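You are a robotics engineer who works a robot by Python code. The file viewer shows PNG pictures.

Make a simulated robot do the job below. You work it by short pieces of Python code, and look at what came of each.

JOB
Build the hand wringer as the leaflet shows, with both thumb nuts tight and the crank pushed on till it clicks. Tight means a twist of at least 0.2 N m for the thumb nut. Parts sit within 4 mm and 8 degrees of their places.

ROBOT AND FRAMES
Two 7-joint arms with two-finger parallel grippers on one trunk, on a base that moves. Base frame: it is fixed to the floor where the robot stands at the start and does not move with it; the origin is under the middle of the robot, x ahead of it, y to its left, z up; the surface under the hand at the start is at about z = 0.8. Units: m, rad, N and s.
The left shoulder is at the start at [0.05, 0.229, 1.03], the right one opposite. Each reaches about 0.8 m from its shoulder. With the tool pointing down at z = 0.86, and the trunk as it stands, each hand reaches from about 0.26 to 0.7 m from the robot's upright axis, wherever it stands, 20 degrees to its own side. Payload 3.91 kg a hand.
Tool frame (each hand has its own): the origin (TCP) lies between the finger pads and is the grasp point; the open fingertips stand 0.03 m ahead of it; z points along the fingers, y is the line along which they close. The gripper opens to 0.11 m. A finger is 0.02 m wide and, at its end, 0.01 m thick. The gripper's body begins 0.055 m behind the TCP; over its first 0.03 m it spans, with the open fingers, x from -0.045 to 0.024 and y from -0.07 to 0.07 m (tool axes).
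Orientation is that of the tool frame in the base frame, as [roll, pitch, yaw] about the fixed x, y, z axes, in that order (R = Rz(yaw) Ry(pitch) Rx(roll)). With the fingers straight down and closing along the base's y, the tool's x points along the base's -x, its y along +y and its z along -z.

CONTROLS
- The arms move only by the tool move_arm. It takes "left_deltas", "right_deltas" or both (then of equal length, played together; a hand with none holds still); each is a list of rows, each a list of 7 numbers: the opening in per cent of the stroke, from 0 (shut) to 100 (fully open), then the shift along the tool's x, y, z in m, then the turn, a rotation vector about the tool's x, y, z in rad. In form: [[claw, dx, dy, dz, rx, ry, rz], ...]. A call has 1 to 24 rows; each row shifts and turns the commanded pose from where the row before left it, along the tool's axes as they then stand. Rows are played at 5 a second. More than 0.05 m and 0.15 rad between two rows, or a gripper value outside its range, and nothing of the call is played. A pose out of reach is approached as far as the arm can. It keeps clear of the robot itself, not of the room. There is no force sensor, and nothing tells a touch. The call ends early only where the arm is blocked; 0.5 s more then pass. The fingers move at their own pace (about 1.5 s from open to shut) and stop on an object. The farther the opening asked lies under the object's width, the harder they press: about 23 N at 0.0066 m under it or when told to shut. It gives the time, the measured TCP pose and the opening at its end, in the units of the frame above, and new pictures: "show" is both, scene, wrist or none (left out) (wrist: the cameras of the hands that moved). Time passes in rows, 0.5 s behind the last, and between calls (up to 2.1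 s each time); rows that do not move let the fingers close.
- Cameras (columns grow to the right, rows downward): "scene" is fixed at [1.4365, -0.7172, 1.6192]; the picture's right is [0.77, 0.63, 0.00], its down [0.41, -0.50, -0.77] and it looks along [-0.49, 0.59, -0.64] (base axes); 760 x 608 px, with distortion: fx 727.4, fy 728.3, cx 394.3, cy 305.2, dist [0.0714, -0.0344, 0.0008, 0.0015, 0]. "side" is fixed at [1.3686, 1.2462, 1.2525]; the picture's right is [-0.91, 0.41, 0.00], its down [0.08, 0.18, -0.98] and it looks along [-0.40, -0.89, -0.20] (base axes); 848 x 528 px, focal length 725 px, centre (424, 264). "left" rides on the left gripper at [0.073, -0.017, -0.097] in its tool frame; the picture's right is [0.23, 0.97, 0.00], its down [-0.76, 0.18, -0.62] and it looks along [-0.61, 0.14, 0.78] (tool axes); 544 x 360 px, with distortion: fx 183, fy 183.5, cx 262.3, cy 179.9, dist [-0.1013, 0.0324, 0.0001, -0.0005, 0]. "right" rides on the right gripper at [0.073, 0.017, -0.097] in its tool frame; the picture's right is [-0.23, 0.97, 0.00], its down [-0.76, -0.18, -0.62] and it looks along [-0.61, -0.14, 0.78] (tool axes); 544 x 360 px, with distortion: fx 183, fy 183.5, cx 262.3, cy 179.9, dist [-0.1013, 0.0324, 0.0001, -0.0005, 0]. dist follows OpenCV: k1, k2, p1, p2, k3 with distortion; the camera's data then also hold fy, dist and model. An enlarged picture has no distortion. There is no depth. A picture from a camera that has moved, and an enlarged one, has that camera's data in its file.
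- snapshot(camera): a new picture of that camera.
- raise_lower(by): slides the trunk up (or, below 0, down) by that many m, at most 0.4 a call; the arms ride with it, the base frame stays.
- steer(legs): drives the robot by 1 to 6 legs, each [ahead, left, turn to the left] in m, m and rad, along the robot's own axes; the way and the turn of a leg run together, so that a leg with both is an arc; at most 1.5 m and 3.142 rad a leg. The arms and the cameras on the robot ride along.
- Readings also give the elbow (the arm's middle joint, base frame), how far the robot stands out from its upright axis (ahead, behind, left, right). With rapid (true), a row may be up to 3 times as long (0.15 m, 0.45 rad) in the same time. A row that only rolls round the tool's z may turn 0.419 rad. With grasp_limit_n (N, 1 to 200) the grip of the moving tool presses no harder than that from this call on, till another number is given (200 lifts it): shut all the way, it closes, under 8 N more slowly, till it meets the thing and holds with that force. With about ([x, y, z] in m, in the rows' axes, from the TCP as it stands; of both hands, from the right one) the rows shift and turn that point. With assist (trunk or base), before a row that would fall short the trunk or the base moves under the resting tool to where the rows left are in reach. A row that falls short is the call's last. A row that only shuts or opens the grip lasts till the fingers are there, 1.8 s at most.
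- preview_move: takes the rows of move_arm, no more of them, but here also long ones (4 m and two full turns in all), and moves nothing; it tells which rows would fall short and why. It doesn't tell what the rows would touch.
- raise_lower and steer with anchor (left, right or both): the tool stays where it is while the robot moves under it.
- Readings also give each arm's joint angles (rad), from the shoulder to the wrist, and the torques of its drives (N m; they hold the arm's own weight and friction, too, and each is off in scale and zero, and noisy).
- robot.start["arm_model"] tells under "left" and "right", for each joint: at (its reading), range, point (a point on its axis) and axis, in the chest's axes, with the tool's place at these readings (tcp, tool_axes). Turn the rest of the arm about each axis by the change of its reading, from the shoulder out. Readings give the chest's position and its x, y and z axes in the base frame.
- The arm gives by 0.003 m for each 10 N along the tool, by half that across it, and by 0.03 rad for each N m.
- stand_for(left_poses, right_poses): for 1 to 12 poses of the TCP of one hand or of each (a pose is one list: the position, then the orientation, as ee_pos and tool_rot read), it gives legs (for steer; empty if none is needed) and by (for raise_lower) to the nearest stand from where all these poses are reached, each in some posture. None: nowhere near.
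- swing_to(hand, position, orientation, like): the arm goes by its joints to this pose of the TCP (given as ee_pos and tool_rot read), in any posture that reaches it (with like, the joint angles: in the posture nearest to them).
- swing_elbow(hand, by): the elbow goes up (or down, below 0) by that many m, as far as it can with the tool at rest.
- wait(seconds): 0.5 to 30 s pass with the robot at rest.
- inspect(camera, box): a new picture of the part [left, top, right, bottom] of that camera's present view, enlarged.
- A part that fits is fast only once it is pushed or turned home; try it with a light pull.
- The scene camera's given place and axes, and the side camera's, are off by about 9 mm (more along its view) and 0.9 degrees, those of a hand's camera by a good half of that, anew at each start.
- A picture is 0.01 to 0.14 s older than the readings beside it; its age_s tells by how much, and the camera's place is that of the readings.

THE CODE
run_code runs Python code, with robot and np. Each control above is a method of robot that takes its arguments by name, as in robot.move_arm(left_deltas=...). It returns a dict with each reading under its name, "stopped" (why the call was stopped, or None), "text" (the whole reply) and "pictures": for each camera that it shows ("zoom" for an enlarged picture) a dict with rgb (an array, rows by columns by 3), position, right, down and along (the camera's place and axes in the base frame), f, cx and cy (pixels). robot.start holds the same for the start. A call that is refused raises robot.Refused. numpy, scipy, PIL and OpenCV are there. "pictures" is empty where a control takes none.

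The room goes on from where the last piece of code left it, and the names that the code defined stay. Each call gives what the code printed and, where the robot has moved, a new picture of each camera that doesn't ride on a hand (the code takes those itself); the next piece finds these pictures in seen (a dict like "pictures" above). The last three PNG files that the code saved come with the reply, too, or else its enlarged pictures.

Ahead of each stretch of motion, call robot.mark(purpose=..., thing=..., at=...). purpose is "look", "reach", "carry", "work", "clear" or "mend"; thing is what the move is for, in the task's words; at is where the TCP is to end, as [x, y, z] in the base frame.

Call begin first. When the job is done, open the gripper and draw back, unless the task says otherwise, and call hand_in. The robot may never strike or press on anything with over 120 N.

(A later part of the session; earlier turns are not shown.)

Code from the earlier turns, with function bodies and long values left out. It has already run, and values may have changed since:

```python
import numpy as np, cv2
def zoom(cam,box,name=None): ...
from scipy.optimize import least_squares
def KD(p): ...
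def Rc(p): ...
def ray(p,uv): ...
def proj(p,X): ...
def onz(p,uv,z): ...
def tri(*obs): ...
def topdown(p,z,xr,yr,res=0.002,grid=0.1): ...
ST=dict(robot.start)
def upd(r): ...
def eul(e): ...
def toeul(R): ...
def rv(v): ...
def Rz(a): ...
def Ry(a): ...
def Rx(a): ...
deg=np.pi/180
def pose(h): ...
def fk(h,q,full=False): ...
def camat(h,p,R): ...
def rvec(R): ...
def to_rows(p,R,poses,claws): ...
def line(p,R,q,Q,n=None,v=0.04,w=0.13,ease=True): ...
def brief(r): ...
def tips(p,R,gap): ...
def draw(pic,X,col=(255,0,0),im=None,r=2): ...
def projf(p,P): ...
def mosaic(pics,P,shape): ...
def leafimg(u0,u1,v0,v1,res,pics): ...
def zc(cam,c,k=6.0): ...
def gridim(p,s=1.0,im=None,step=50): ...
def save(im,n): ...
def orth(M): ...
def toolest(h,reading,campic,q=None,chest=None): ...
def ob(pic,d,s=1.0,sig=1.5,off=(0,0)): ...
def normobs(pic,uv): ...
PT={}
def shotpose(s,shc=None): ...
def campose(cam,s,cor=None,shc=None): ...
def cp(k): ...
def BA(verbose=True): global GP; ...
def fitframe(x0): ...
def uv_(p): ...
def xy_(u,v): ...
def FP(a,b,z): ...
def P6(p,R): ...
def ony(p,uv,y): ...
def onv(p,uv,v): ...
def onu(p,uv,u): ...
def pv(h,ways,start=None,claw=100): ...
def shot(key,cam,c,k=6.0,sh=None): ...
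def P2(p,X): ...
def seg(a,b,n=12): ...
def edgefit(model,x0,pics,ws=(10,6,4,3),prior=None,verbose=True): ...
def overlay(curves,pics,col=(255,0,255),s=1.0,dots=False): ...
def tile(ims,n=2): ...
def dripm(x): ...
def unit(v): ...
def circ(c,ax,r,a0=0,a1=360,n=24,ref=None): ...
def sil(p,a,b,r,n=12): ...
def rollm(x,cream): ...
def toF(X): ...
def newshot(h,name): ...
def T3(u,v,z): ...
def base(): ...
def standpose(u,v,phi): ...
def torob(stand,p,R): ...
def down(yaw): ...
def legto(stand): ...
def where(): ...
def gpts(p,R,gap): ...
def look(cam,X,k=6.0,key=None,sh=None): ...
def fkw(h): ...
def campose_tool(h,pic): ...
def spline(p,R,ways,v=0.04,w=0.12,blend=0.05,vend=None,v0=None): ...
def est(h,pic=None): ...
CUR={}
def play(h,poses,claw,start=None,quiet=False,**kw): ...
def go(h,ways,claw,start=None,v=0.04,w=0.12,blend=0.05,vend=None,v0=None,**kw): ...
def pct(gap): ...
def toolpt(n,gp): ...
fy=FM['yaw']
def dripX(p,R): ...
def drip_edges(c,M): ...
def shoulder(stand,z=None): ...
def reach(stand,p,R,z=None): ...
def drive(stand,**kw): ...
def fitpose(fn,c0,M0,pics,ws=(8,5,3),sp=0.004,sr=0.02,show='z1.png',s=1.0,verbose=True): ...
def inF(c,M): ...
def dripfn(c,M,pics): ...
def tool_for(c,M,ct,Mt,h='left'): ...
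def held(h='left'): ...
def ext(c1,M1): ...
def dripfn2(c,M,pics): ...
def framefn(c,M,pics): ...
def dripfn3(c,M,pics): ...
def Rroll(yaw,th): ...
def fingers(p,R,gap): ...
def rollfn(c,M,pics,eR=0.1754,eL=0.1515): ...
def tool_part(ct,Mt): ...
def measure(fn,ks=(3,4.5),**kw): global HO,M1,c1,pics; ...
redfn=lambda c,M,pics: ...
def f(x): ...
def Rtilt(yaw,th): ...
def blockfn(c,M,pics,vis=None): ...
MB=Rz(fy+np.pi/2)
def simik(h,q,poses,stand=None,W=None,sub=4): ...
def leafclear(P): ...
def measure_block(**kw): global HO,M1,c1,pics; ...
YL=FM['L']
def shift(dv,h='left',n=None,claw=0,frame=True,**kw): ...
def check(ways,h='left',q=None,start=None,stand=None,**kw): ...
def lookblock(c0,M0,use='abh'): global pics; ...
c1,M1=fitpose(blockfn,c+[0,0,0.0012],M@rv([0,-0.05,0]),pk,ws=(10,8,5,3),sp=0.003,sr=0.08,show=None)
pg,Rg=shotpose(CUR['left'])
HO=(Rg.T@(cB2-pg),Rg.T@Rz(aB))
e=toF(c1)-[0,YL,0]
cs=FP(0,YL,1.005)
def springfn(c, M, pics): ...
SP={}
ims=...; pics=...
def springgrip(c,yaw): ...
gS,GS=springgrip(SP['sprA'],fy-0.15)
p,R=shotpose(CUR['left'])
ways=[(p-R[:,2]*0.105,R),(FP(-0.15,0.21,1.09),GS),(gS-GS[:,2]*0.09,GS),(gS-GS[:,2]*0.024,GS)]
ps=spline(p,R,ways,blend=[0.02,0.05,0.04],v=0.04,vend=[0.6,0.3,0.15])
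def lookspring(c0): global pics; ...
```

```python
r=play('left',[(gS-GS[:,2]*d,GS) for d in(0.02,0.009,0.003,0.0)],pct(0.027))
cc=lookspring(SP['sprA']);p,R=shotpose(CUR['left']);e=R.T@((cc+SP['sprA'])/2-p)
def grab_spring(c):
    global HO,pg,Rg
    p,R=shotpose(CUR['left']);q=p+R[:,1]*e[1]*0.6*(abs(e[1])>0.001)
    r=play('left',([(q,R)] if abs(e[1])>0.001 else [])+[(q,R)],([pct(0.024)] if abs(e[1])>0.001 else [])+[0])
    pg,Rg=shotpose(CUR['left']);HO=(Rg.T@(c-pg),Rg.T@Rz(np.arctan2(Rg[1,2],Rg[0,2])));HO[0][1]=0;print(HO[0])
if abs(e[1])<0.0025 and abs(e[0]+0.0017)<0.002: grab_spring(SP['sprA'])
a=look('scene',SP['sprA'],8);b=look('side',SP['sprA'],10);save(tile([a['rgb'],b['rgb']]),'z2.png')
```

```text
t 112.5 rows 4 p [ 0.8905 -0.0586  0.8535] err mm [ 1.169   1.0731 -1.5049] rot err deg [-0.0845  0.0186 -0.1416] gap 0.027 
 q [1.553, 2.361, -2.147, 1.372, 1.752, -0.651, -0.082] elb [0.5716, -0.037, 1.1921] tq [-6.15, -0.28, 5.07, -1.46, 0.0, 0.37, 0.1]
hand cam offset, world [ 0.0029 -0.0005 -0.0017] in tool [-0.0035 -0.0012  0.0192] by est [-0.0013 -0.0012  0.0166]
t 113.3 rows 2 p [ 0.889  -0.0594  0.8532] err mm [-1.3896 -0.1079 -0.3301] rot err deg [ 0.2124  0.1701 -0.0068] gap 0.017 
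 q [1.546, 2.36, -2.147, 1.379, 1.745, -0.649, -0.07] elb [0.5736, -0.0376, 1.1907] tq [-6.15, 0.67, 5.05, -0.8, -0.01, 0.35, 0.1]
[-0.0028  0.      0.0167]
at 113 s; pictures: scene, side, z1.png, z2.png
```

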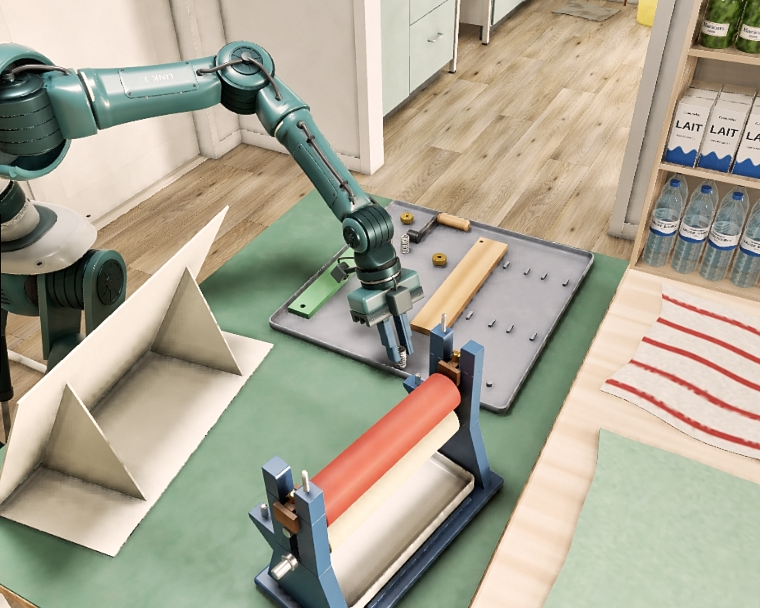

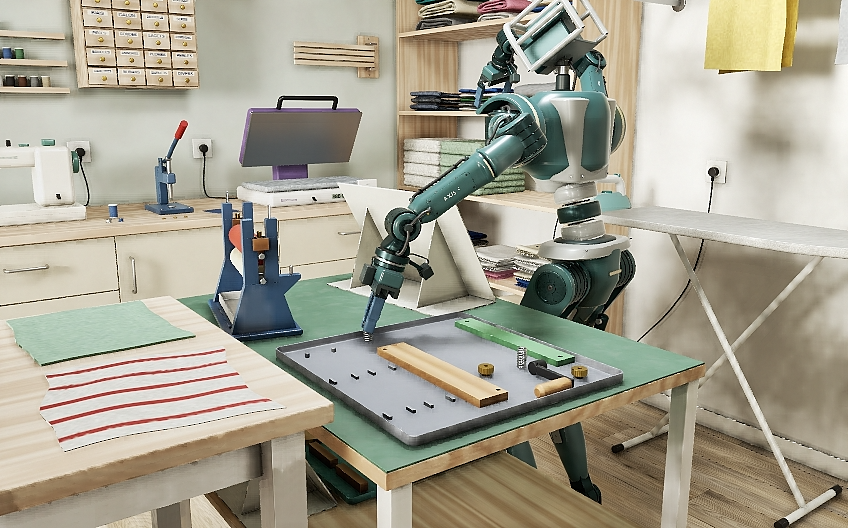

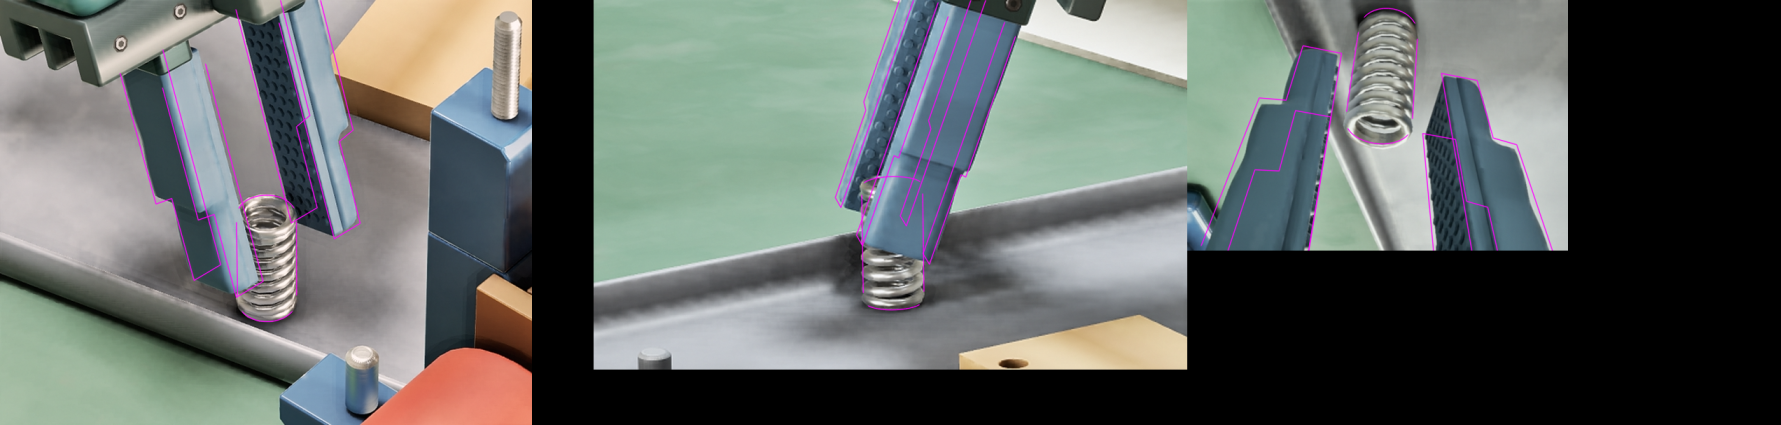

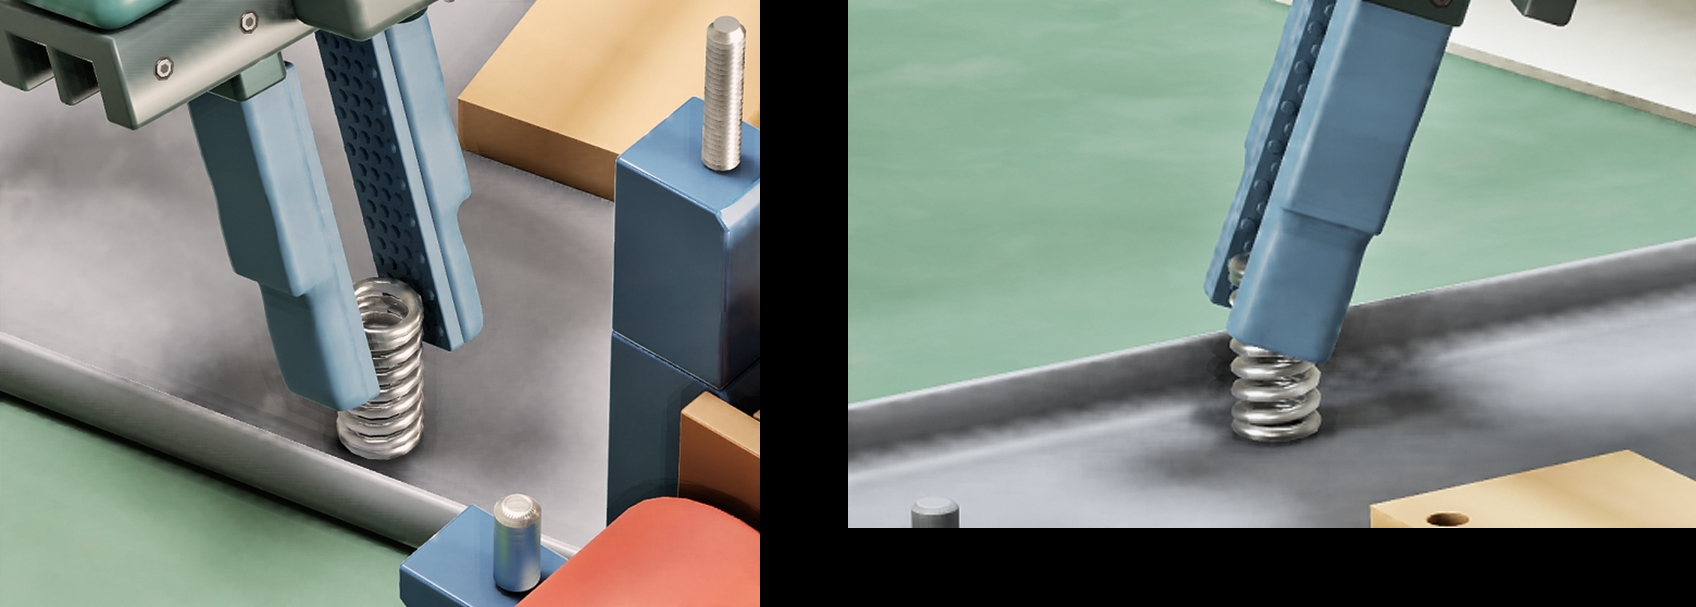

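```python
def pegfn(c,M,pics):  # c: peg top centre
    o=[]
    for k,p in pics.items():
        o+=[(k,C) for C in sil(p,c-[0,0,0.003],c-[0,0,0.009],0.005,10)]
        d=p['position']-c;d[2]=0
        o+=[(k,circ(c-[0,0,0.0002],[0,0,1],0.0038,150,210,8,ref=d))]
    return o
PEG={};ims=[]
for s in(1,-1):
    c0=FP(0,s*YL,1.0183);pics={'a':look('scene',c0,14),'b':look('side',c0,14)}
    def fn(c,M,pics):
        o=pegfn(c,M,pics);return o
    PEG[s],_=fitpose(fn,c0,np.eye(3),pics,ws=(8,5,3),sp=[0.001,0.001,0.0003],sr=0.0005,show=None);print(toF(PEG[s]));ims+=list(overlay(fn(PEG[s],0,pics),pics,dots=True).values())
save(cv2.resize(tile(ims),None,fx=0.6,fy=0.6,interpolation=cv2.INTER_AREA),'z2.png')
RF=Rz(fy)
tp,tR=tool_part(FP(0,-YL,1.082),RF)
robot.mark(purpose='carry',thing='spring',at=tool_part(FP(0,-YL,1.049),RF)[0].tolist())
ways=[(pg+[0,0,0.09],Rg),(FP(-0.135,0.17,1.11),tR),(tp+[-0.035,0.06,0.04],tR),(tp+[0,0,0.03],tR),(tp,tR)]
o=check(ways+[tool_part(FP(0,-YL,1.049),RF)],blend=[0.04,0.08,0.04,0.012,0.001])
r=go('left',ways,0,blend=[0.04,0.08,0.04,0.012],v=0.045,v0=[0.25,0.6],vend=[0.5,0.3,0.2,0.1])
def springfn2(c,M,pics):
    ax=M[:,2];o=[]
    for k,p in pics.items():
        o+=[(k,C) for C in sil(p,c-ax*(0.017 if k=='b' else 0.021),c-ax*0.0325,0.0084,30)]
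        d=p['position']-c;d-=ax*(d@ax)
        o+=[(k,circ(c-ax*0.0345,ax,0.0084,-60,60,14,ref=d))]
    return o
def measure_spring():
    global pics,c1,M1,HO
    c,M=held();pics={'a':look('scene',c-[0,0,0.03],9),'b':look('side',c-[0,0,0.03],11),'h':look('left',c-[0,0,0.03],3.5,'tmpA',CUR['left'])}
    c1,M1=fitpose(springfn2,c,M,{k:pics[k] for k in 'ab'},ws=(10,7,5),sp=0.002,sr=[0.004,0.004,0.001],show=None);inF(c1,M1);print('bottom',toF(c1-M1[:,2]*0.035)*1e3)
    p,R=shotpose(CUR['left']);HO=(R.T@(c1-p),R.T@M1);print('in tool',HO[0])
    save(tile(overlay(springfn2(c1,M1,pics),pics,dots=True).values(),2)[:970],'z1.png')
measure_spring()
```

```text
fit [-0.     -0.0008 -0.0004  0.      0.      0.    ] 
 mad 0.43 n 51 sd [0.0298 0.0629 0.0579 0.5    0.5    0.5   ]
[-0.      0.1343  1.0179]
fit [-0.0003 -0.0003  0.      0.      0.      0.    ] 
 mad 0.47 n 55 sd [0.034  0.0364 0.0521 0.5    0.5    0.5   ]
[-0.0003 -0.1354  1.0183]
leaf clear 0.106 ik err 0.0 limit margin [0.44 0.12 0.45 0.79 0.99 0.57 2.33] end q [-0.71  1.94  0.3   0.87  1.87 -1.14  0.64] elbow [ 0.745 -0.288  1.277]
t 117.6 rows 18 p [ 1.0639 -0.4432  1.0976] err mm [-0.4523  1.5005  0.8038] rot err deg [-0.085  -0.0249 -0.2632] gap 0.017 
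 q [-0.637, 1.957, 0.302, 0.855, 1.848, -1.22, 0.613] elb [0.742, -0.2871, 1.2869] tq [8.63, 11.42, 3.87, -2.58, -0.2, 0.29, 0.1]
fit [-0.0004 -0.0016  0.0011  0.0001  0.0008 -0.    ] 
 mad 1.22 n 117 sd [0.1176 0.1153 0.0838 3.8587 3.9297 1.    ]
in frame mm [  -0.8 -135.4 1084. ] rot deg [-0.08  0.02 -0.26]
bottom [  -0.8476 -135.4353 1048.9506]
in tool [-0.0028 -0.0016  0.0155]
at 118 s; pictures: scene, side, z2.png, z1.png
```

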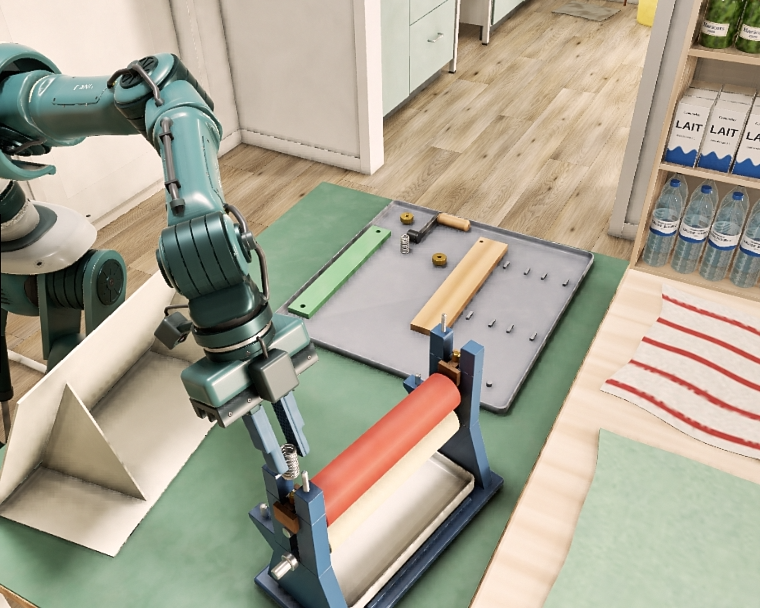

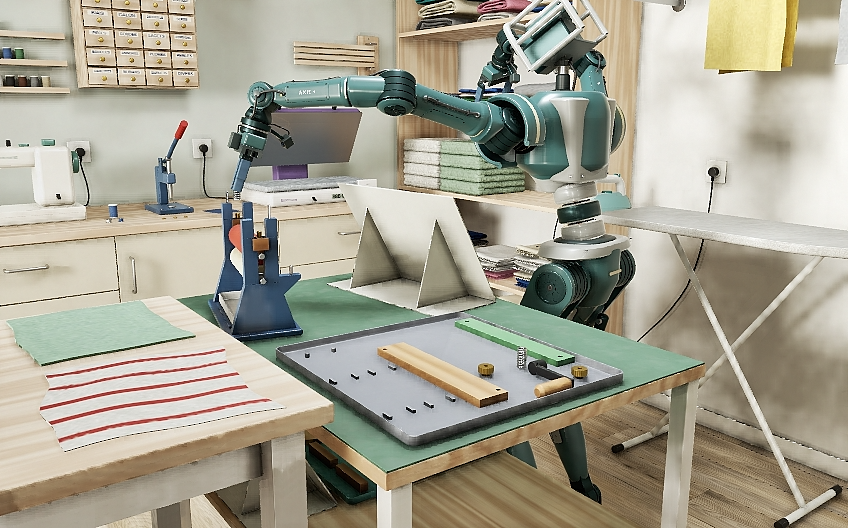

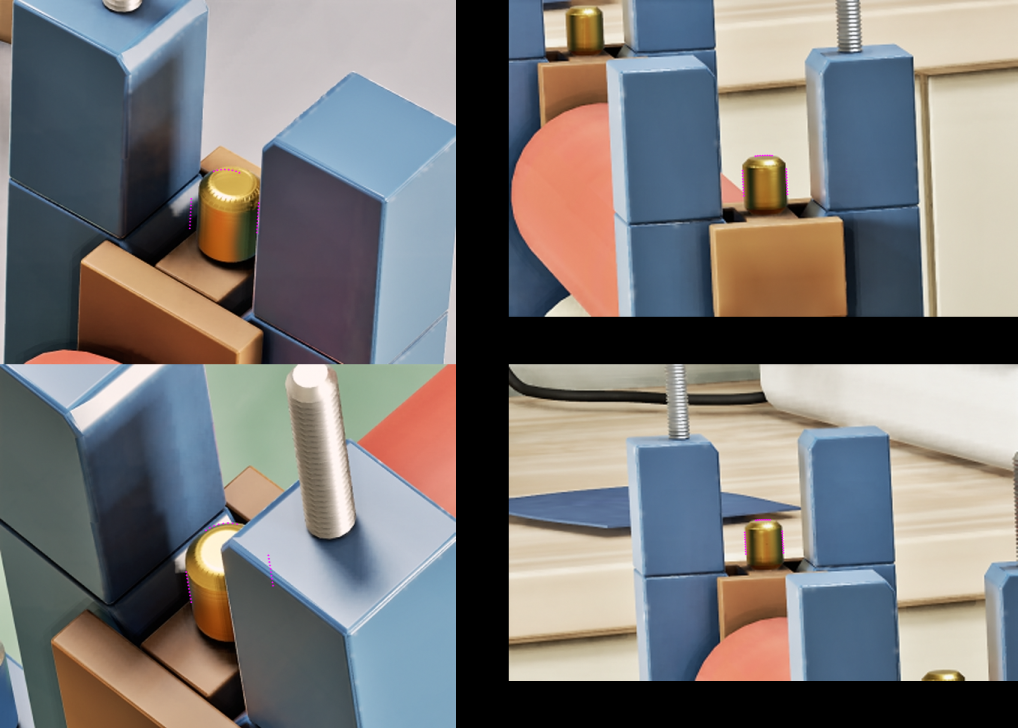

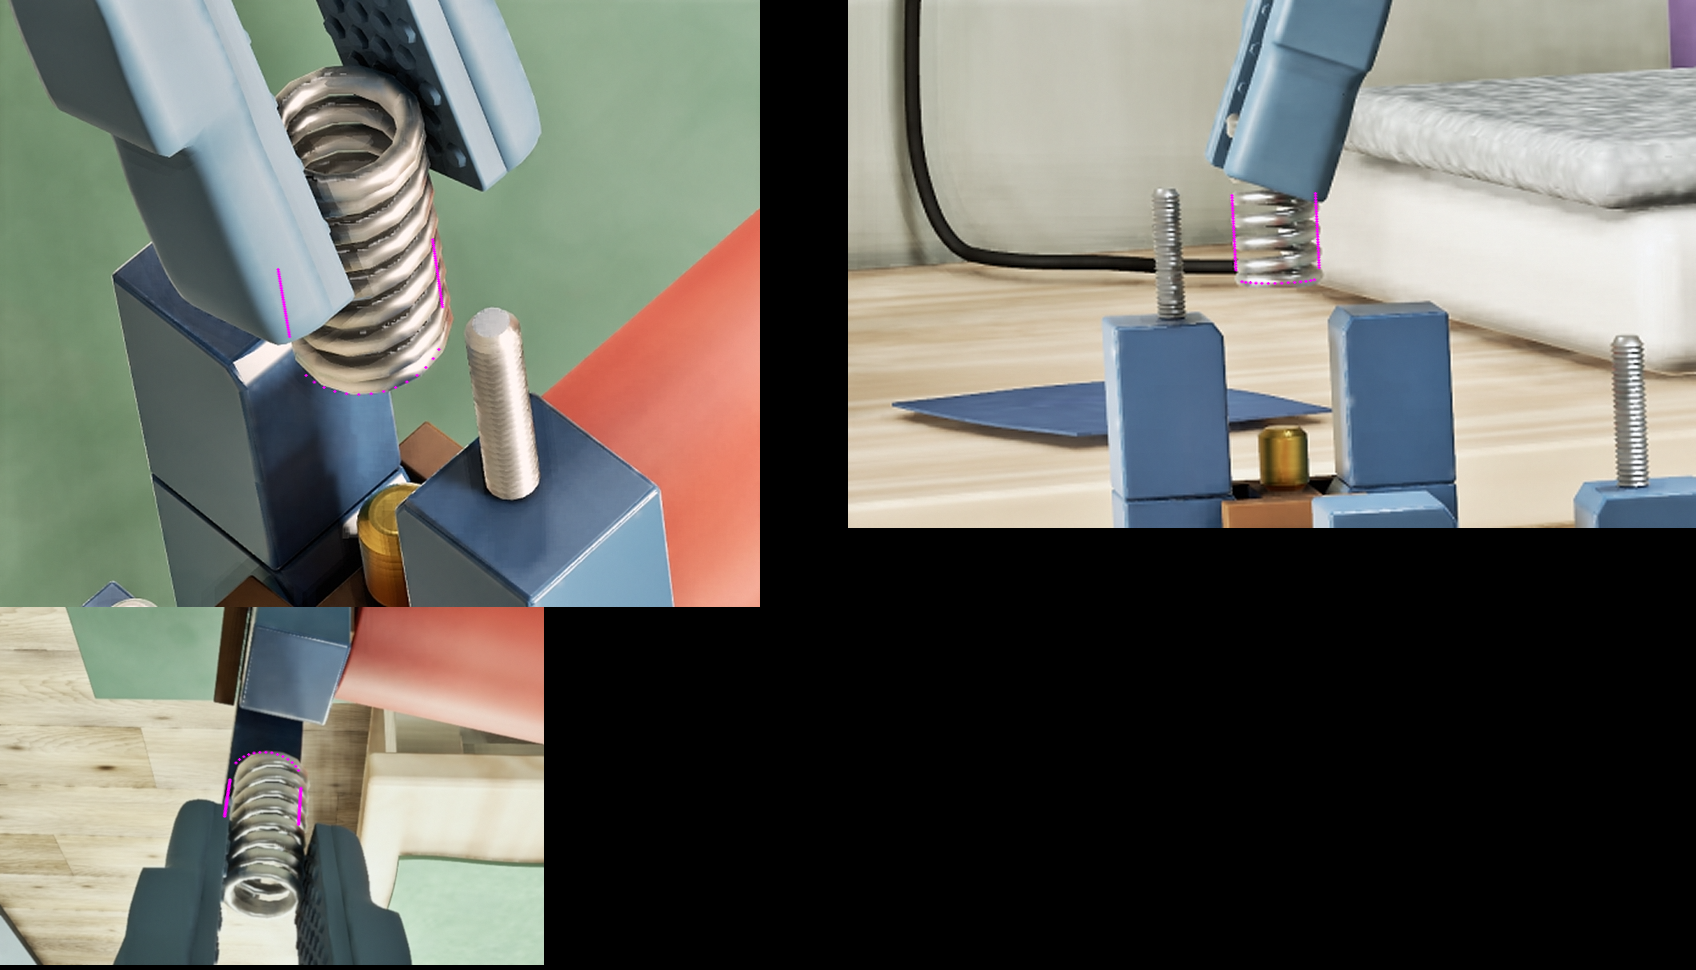

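```python
r=shift([[0.0003,-0.0004,-0.008],[0.0004,-0.0007,-0.018],[0.0004,-0.0007,-0.025],[0.0004,-0.0007,-0.028]])
c,M=held();inF(c,M)
pics={'a':look('scene',PEG[-1]+[0,0,0.008],12),'b':look('side',PEG[-1]+[0,0,0.008],14),'h':look('left',PEG[-1]+[0,0,0.008],4.5,'tmpA',CUR['left'])}
save(tile([pics['a']['rgb'],pics['b']['rgb']]),'z1.png')
```

```text
t 118.7 rows 4 p [ 1.0649 -0.4451  1.0705] err mm [ 0.5812 -1.1465  0.9514] rot err deg [0.0722 0.1136 0.0555] gap 0.017 
 q [-0.707, 1.943, 0.312, 0.864, 1.862, -1.161, 0.625] elb [0.7465, -0.2903, 1.2736] tq [8.74, 10.53, 3.77, -2.87, -0.21, 0.31, 0.07]
in frame mm [   0.1 -137.2 1056.9] rot deg [-0.01  0.13 -0.21]
at 119 s; pictures: scene, side, z1.png
```

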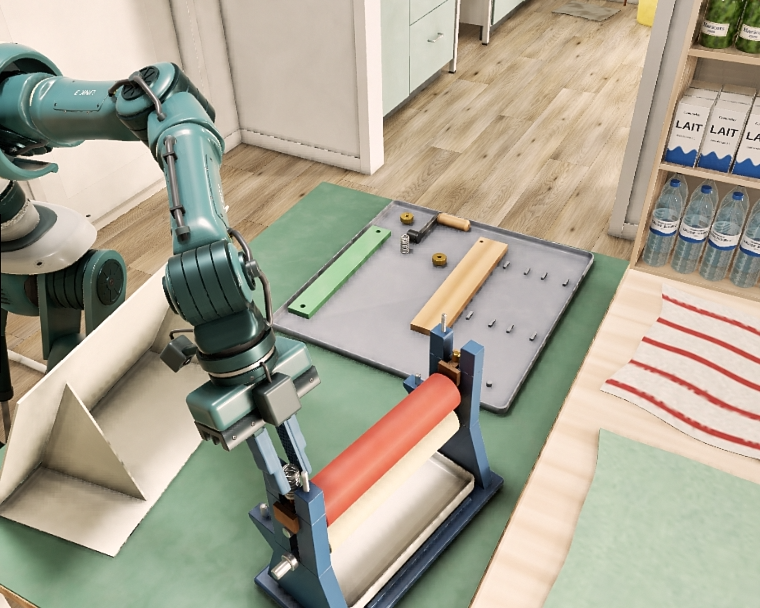

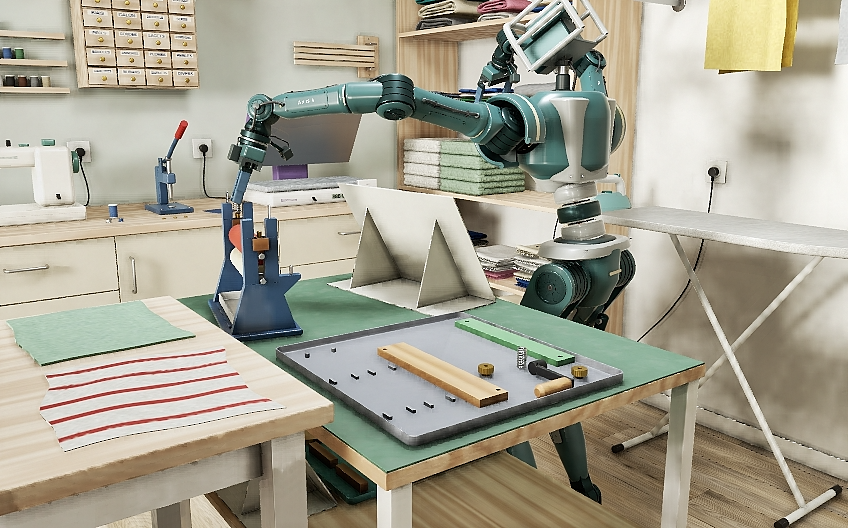

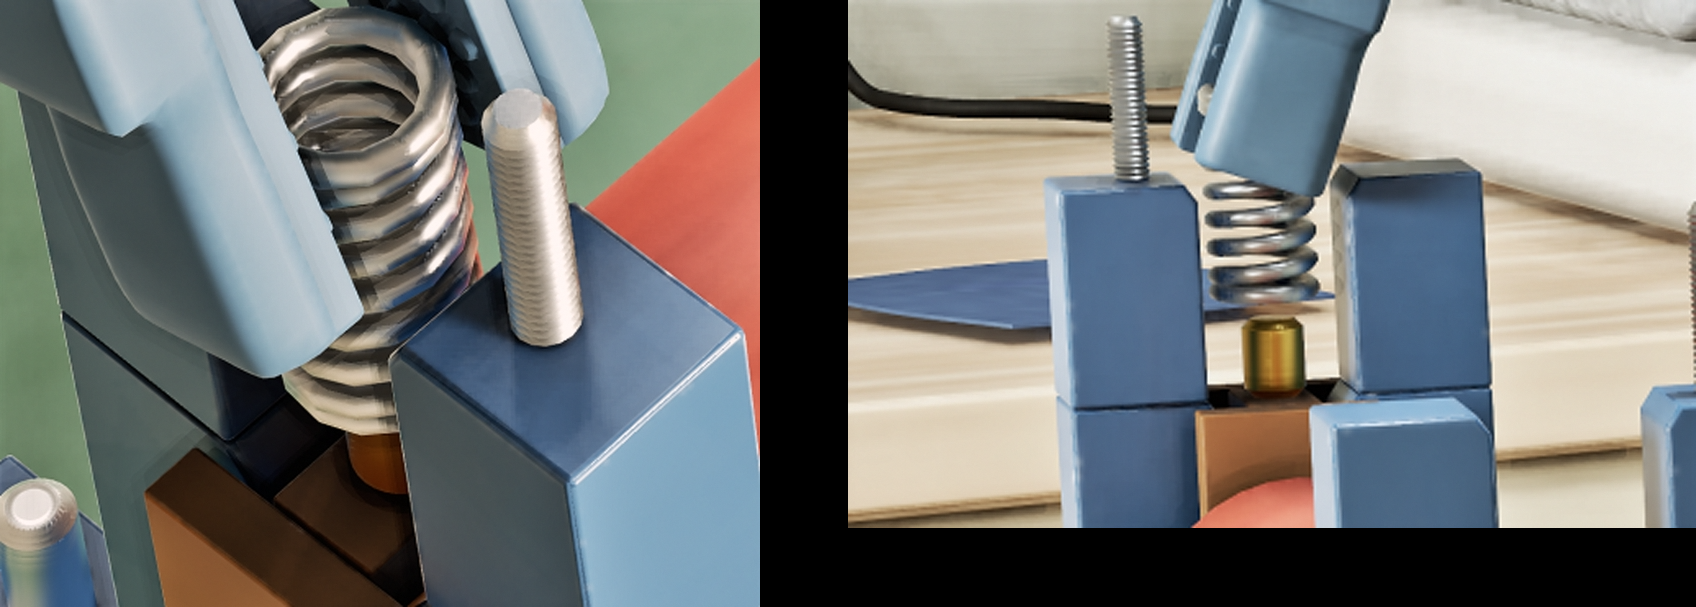

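```python
def axisfit(obs):
    """obs: (pic,uv,dz) points on a vertical axis at dz below the top"""
    f=lambda x:np.concatenate([P2(p,x-[0,0,dz])[0]-uv for p,uv,dz in obs])
    s=least_squares(f,c,x_scale=1e-3);print(toF(s.x)*1e3,s.fun.round(1));return s.x
cs_=axisfit([(pics['a'],(356,90),0.0015),(pics['b'],(417,294),0.0335)])
print('peg',toF(PEG[-1])*1e3,P2(pics['b'],PEG[-1]))
ov=overlay([(None,circ(cs_-[0,0,dz],[0,0,1],0.0088,n=40)) for dz in(0.0015,0.0335)]+[(None,circ(PEG[-1]-[0,0,0.013],[0,0,1],0.005,n=30))],pics)
save(tile(ov.values())[:970],'z1.png')
```

```text
[   0.3763 -135.2759 1055.7849] [ 0.5  0.6  1.2 -1. ]
peg [  -0.2531 -135.4488 1018.3398] [[423.1806 316.4101]]
at 119 s; pictures: z1.png
```

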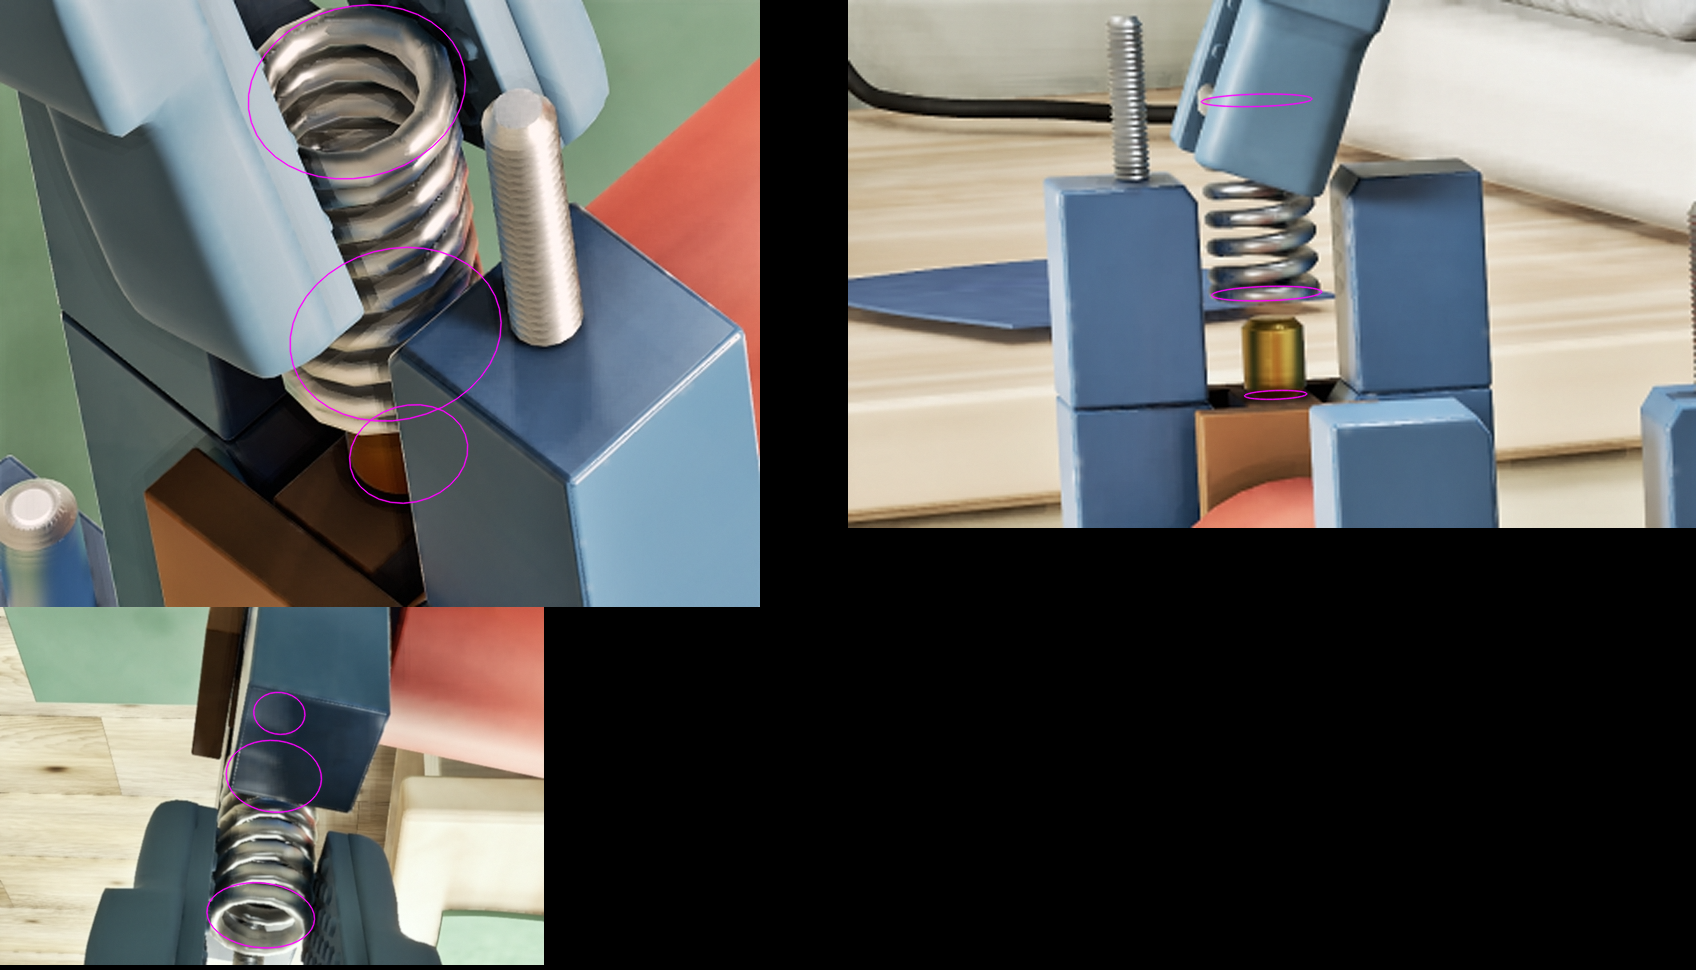

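```python
r=shift([[-0.0005,0.0003,-0.003],[-0.0005,0.0003,-0.006],[-0.0005,0.0003,-0.0085]])
pics={'a':look('scene',PEG[-1]+[0,0,0.008],12),'b':look('side',PEG[-1]+[0,0,0.008],14)}
save(tile([pics['a']['rgb'],pics['b']['rgb']]),'z1.png')
```

```text
t 119.7 rows 3 p [ 1.0643 -0.4454  1.0622] err mm [-0.039  -0.6977  0.1281] rot err deg [ 0.0234 -0.0377 -0.0357] gap 0.017 
 q [-0.721, 1.937, 0.312, 0.873, 1.862, -1.143, 0.634] elb [0.7461, -0.2837, 1.277] tq [8.49, 10.43, 3.73, -2.88, -0.15, 0.32, 0.11]
at 120 s; pictures: scene, side, z1.png
```

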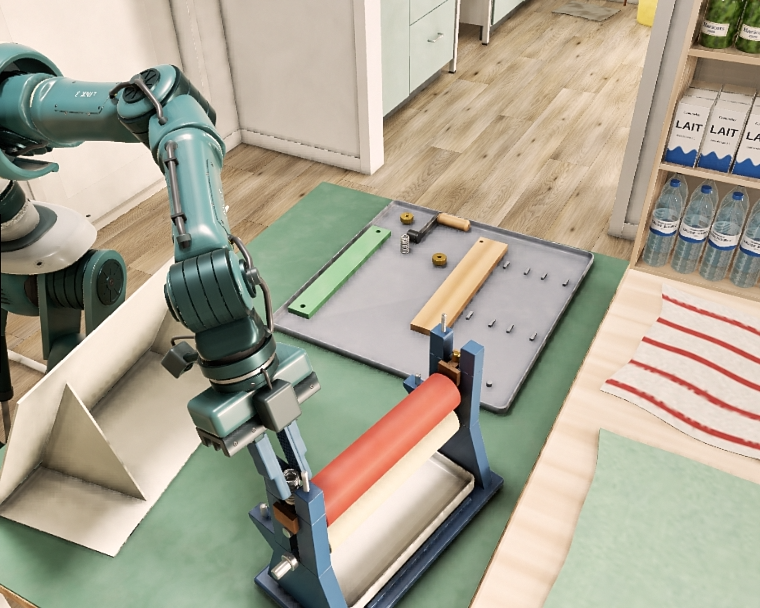

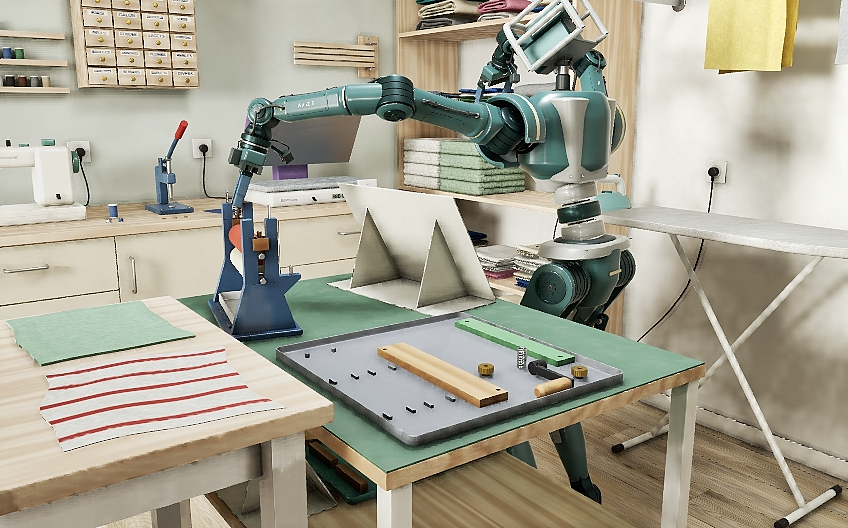

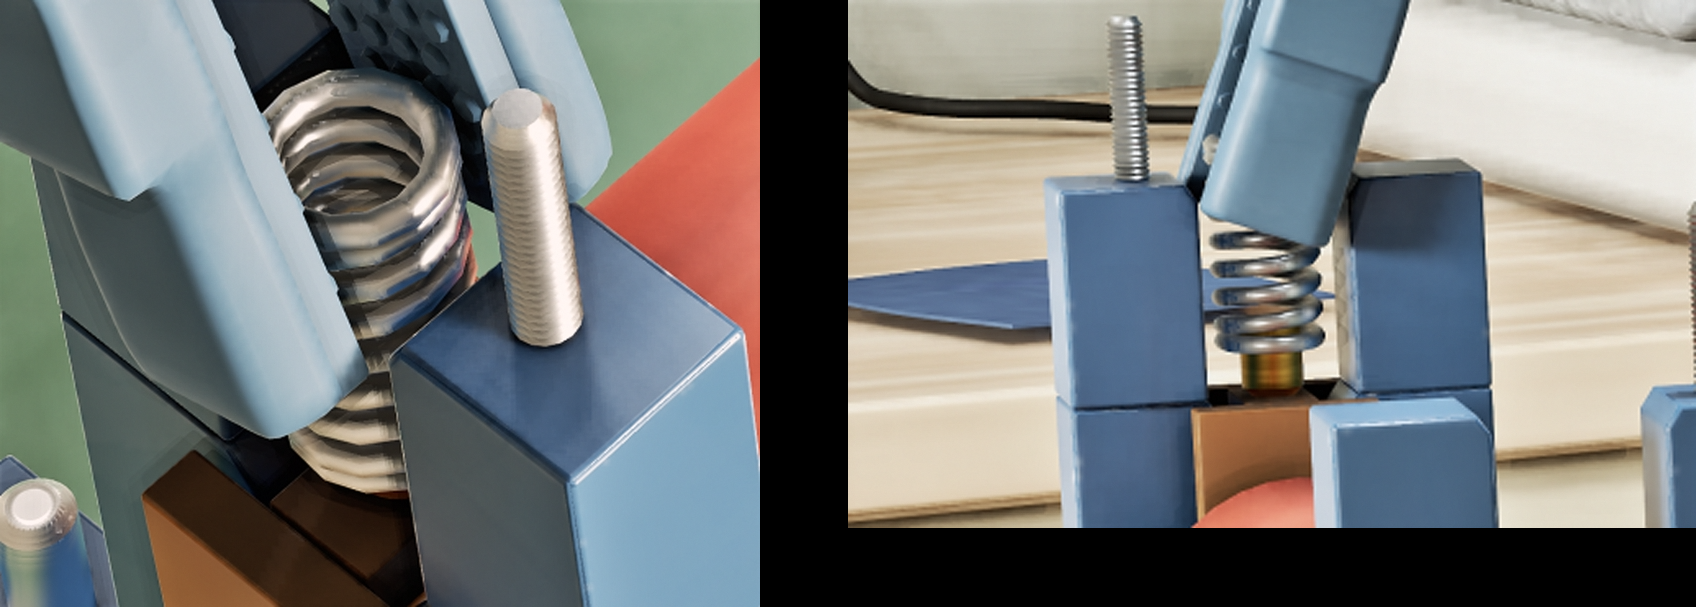

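```python
robot.mark(purpose='clear',thing='spring',at=FP(-0.03,-YL,1.12).tolist())
p,R=shotpose(CUR['left']);r=play('left',[(p,R)],pct(0.03))
pics={'a':look('scene',PEG[-1]+[0,0,0.008],12),'b':look('side',PEG[-1]+[0,0,0.008],14)}
save(tile([pics['a']['rgb'],pics['b']['rgb']]),'z1.png')
p,R=shotpose(CUR['left'])
for yaw in(30,50,70,90):
    gS,GS=springgrip(SP['sprB'],yaw*deg)
    ways=[(p-R[:,2]*0.07,R),(FP(-0.09,-0.03,1.13),Rtilt(10*deg,20)),(FP(-0.2,0.25,1.11),GS),(gS-GS[:,2]*0.09,GS),(gS,GS)]
    print(yaw,reach(base(),gS,GS));o=check(ways,blend=[0.02,0.06,0.1,0.04])
```

```text
t 120.3 rows 1 p [ 1.0643 -0.4456  1.0622] err mm [-0.0471 -0.1388  0.0142] rot err deg [-0.0188  0.018  -0.0198] gap 0.0299 
 q [-0.721, 1.937, 0.312, 0.874, 1.862, -1.143, 0.634] elb [0.7461, -0.2837, 1.277] tq [8.06, 10.89, 3.93, -3.03, -0.1, 0.22, 0.05]
30 0.54
leaf clear 0.126 ik err 0.1525 limit margin [0.48 0.   0.   0.73 0.   0.52 2.03] end q [ 1.36  2.57 -2.57  1.11  2.74 -0.45 -0.52] elbow [ 0.507 -0.017  1.237]
50 0.529
leaf clear 0.136 ik err 0.0806 limit margin [0.48 0.   0.   0.79 0.08 0.52 1.84] end q [ 1.32  2.56 -2.57  1.18  2.4  -0.39  0.18] elbow [ 0.51  -0.019  1.247]
70 0.527
leaf clear 0.136 ik err 0.034 limit margin [0.48 0.   0.   0.85 0.65 0.52 1.52] end q [ 1.3   2.5  -2.57  1.19  2.12 -0.44  0.82] elbow [ 0.527 -0.023  1.249]
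90 0.535
leaf clear 0.136 ik err 0.0103 limit margin [0.48 0.   0.07 0.86 0.92 0.52 1.23] end q [ 1.35  2.49 -2.5   1.14  1.9  -0.62  1.31] elbow [ 0.531 -0.023  1.237]
at 120 s; pictures: scene, side, z1.png
```

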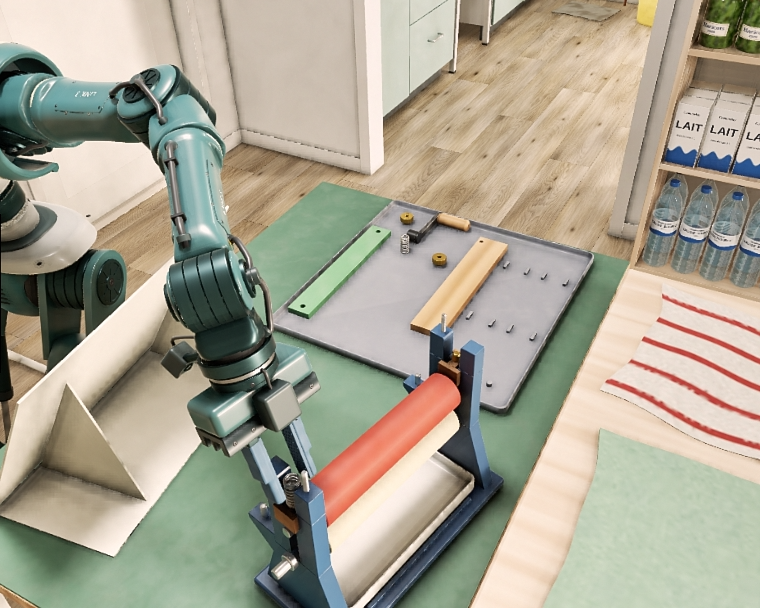

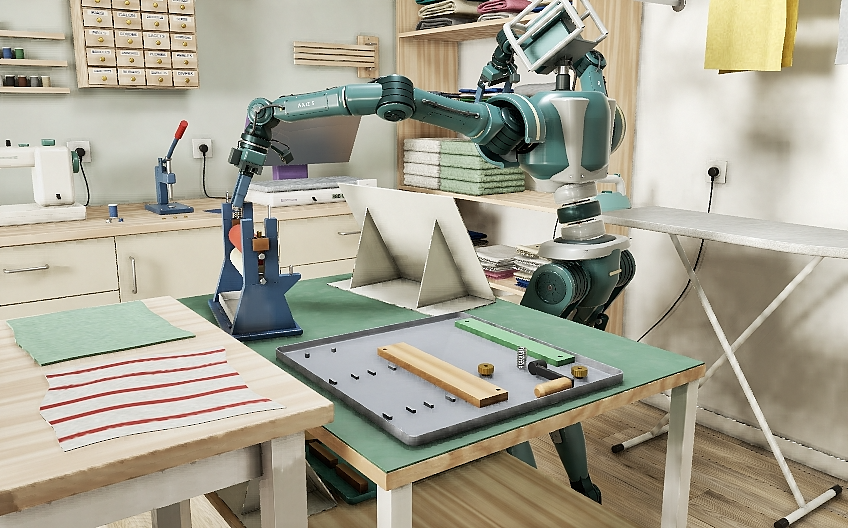

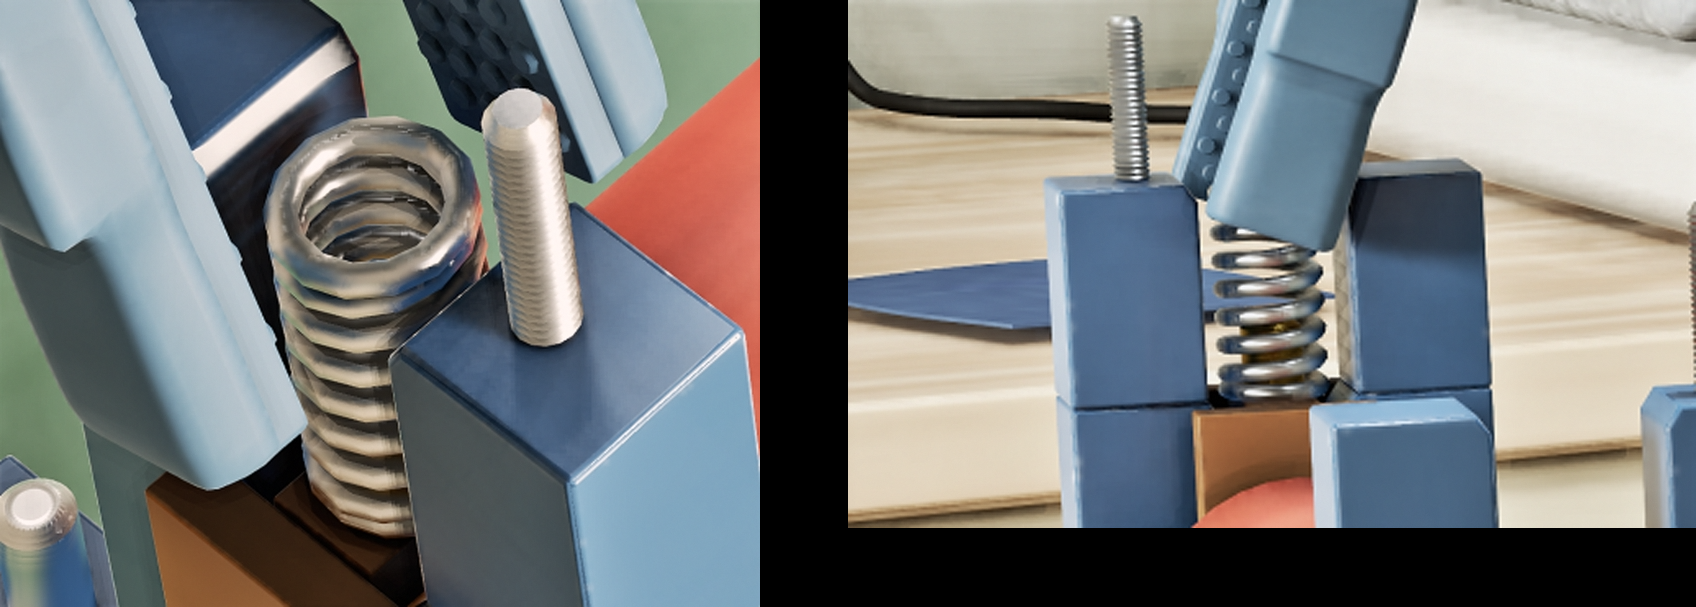

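```python
C=standpose(-0.288,-0.56,66)
p,R=shotpose(CUR['left'])
up=(p-R[:,2]*0.075,R)
o=check([up]);q1=o[-1][0]
def fromrob(stand,p,R):  # pose that rides along to the stand
    c,th=stand;c0,th0=base();M=Rz(th-th0);return M@(np.array(p)-np.array([c0[0],c0[1],0]))+c,M@R
st=fromrob(C,*up);print(toF(st[0]))
for yaw in(35,55,75):
    gS,GS=springgrip(SP['sprB'],yaw*deg);pl=springgrip(FP(0,YL,1.048),fy)
    ways=[(FP(-0.17,0.27,1.10),GS),(gS-GS[:,2]*0.09,GS),(gS,GS),(gS+[0,0,0.1],GS),(FP(-0.1,0.25,1.12),pl[1]),(pl[0]+[0,0,0.06],pl[1]),pl]
    print(yaw,reach(C,gS,GS),reach(C,*pl),reach(C,pl[0]+[0,0,0.06],pl[1]));o=check(ways,q=q1,start=st,stand=C,blend=[0.08,0.04,0.001,0.04,0.05,0.01])
```

```text
leaf clear 0.148 ik err 0.0 limit margin [0.47 0.62 2.27 0.86 1.02 0.69 2.3 ] end q [-0.41  1.94  0.24  1.    1.74 -1.32  0.7 ] elbow [ 0.735 -0.262  1.299]
[-0.0508  0.0982  1.1328]
35 0.457 0.588 0.596
leaf clear 0.144 ik err 0.0112 limit margin [0.37 0.   0.23 0.57 0.69 0.54 1.92] end q [-0.78  1.97  0.19  0.68  2.17 -1.08  0.2 ] elbow [ 0.711 -0.128  1.274]
55 0.452 0.588 0.596
leaf clear 0.138 ik err 0.0032 limit margin [0.33 0.   0.29 0.58 0.85 0.52 1.56] end q [-0.82  1.92  0.38  0.68  2.01 -1.13  0.23] elbow [ 0.711 -0.12   1.263]
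75 0.456 0.588 0.596
leaf clear 0.056 ik err 0.0 limit margin [0.78 0.06 0.34 0.58 1.09 0.31 1.24] end q [ 1.08  1.2  -0.3   0.68  0.75 -1.55  0.15] elbow [ 0.719 -0.135  1.161]
at 120 s; pictures: none, as the robot has not moved
```

```python
p,R=shotpose(CUR['left'])
r=go('left',[(p-R[:,2]*0.08,R)],pct(0.03),v=0.035)
gS,GS=springgrip(SP['sprB'],68*deg)
robot.mark(purpose='reach',thing='spring',at=gS.tolist())
r=drive(C)
ways=[(FP(-0.17,0.27,1.10),Rtilt(35*deg,20)),(gS-GS[:,2]*0.10,GS),(gS-GS[:,2]*0.024,GS)]
o=check(ways+[(gS,GS)],blend=[0.08,0.04,0.001])
txt=pv('left',ways+[(gS,GS)]);print(txt)
if 'every row' in txt:
    r=go('left',ways,pct(0.03),blend=[0.08,0.04],v=0.045,vend=[0.6,0.3,0.15])
    cc=lookspring(SP['sprB'])
```

```text
t 121.6 rows 4 p [ 1.0379 -0.4445  1.1364] err mm [ 0.5957  0.2842 -1.0411] rot err deg [ 0.0448 -0.0143 -0.0223] gap 0.0299 
 q [-0.393, 1.955, 0.202, 1.0, 1.763, -1.321, 0.695] elb [0.7333, -0.2634, 1.3007] tq [7.05, 13.61, 4.74, -2.91, -0.06, 0.29, 0.05]
steer: None dt 1.6
stand u,v [-0.2883 -0.561 ] phi 65.96 z 1.2
leaf clear 0.162 ik err 0.0 limit margin [0.83 0.02 0.31 0.63 1.14 0.57 1.45] end q [ 1.17  2.35 -2.25  1.6   1.4  -0.54  1.55] elbow [0.492 0.081 1.27 ]
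every row is in reach
t 127.6 rows 17 p [0.6934 0.1797 0.8767] err mm [-0.7798  0.6169 -1.2493] rot err deg [-0.0331  0.0019 -0.2876] gap 0.0299 
 q [0.867, 2.285, -2.203, 1.672, 1.552, -0.358, 1.595] elb [0.5268, 0.0559, 1.3123] tq [-6.1, 8.36, 1.99, -2.47, -0.07, -0.07, 0.14]
hand cam offset, world [-0.0004 -0.0003  0.0013] in tool [-0.0019 -0.0006  0.0397] by est [-0.0019 -0.0009  0.041 ]
at 128 s; pictures: scene, side, z1.png
```

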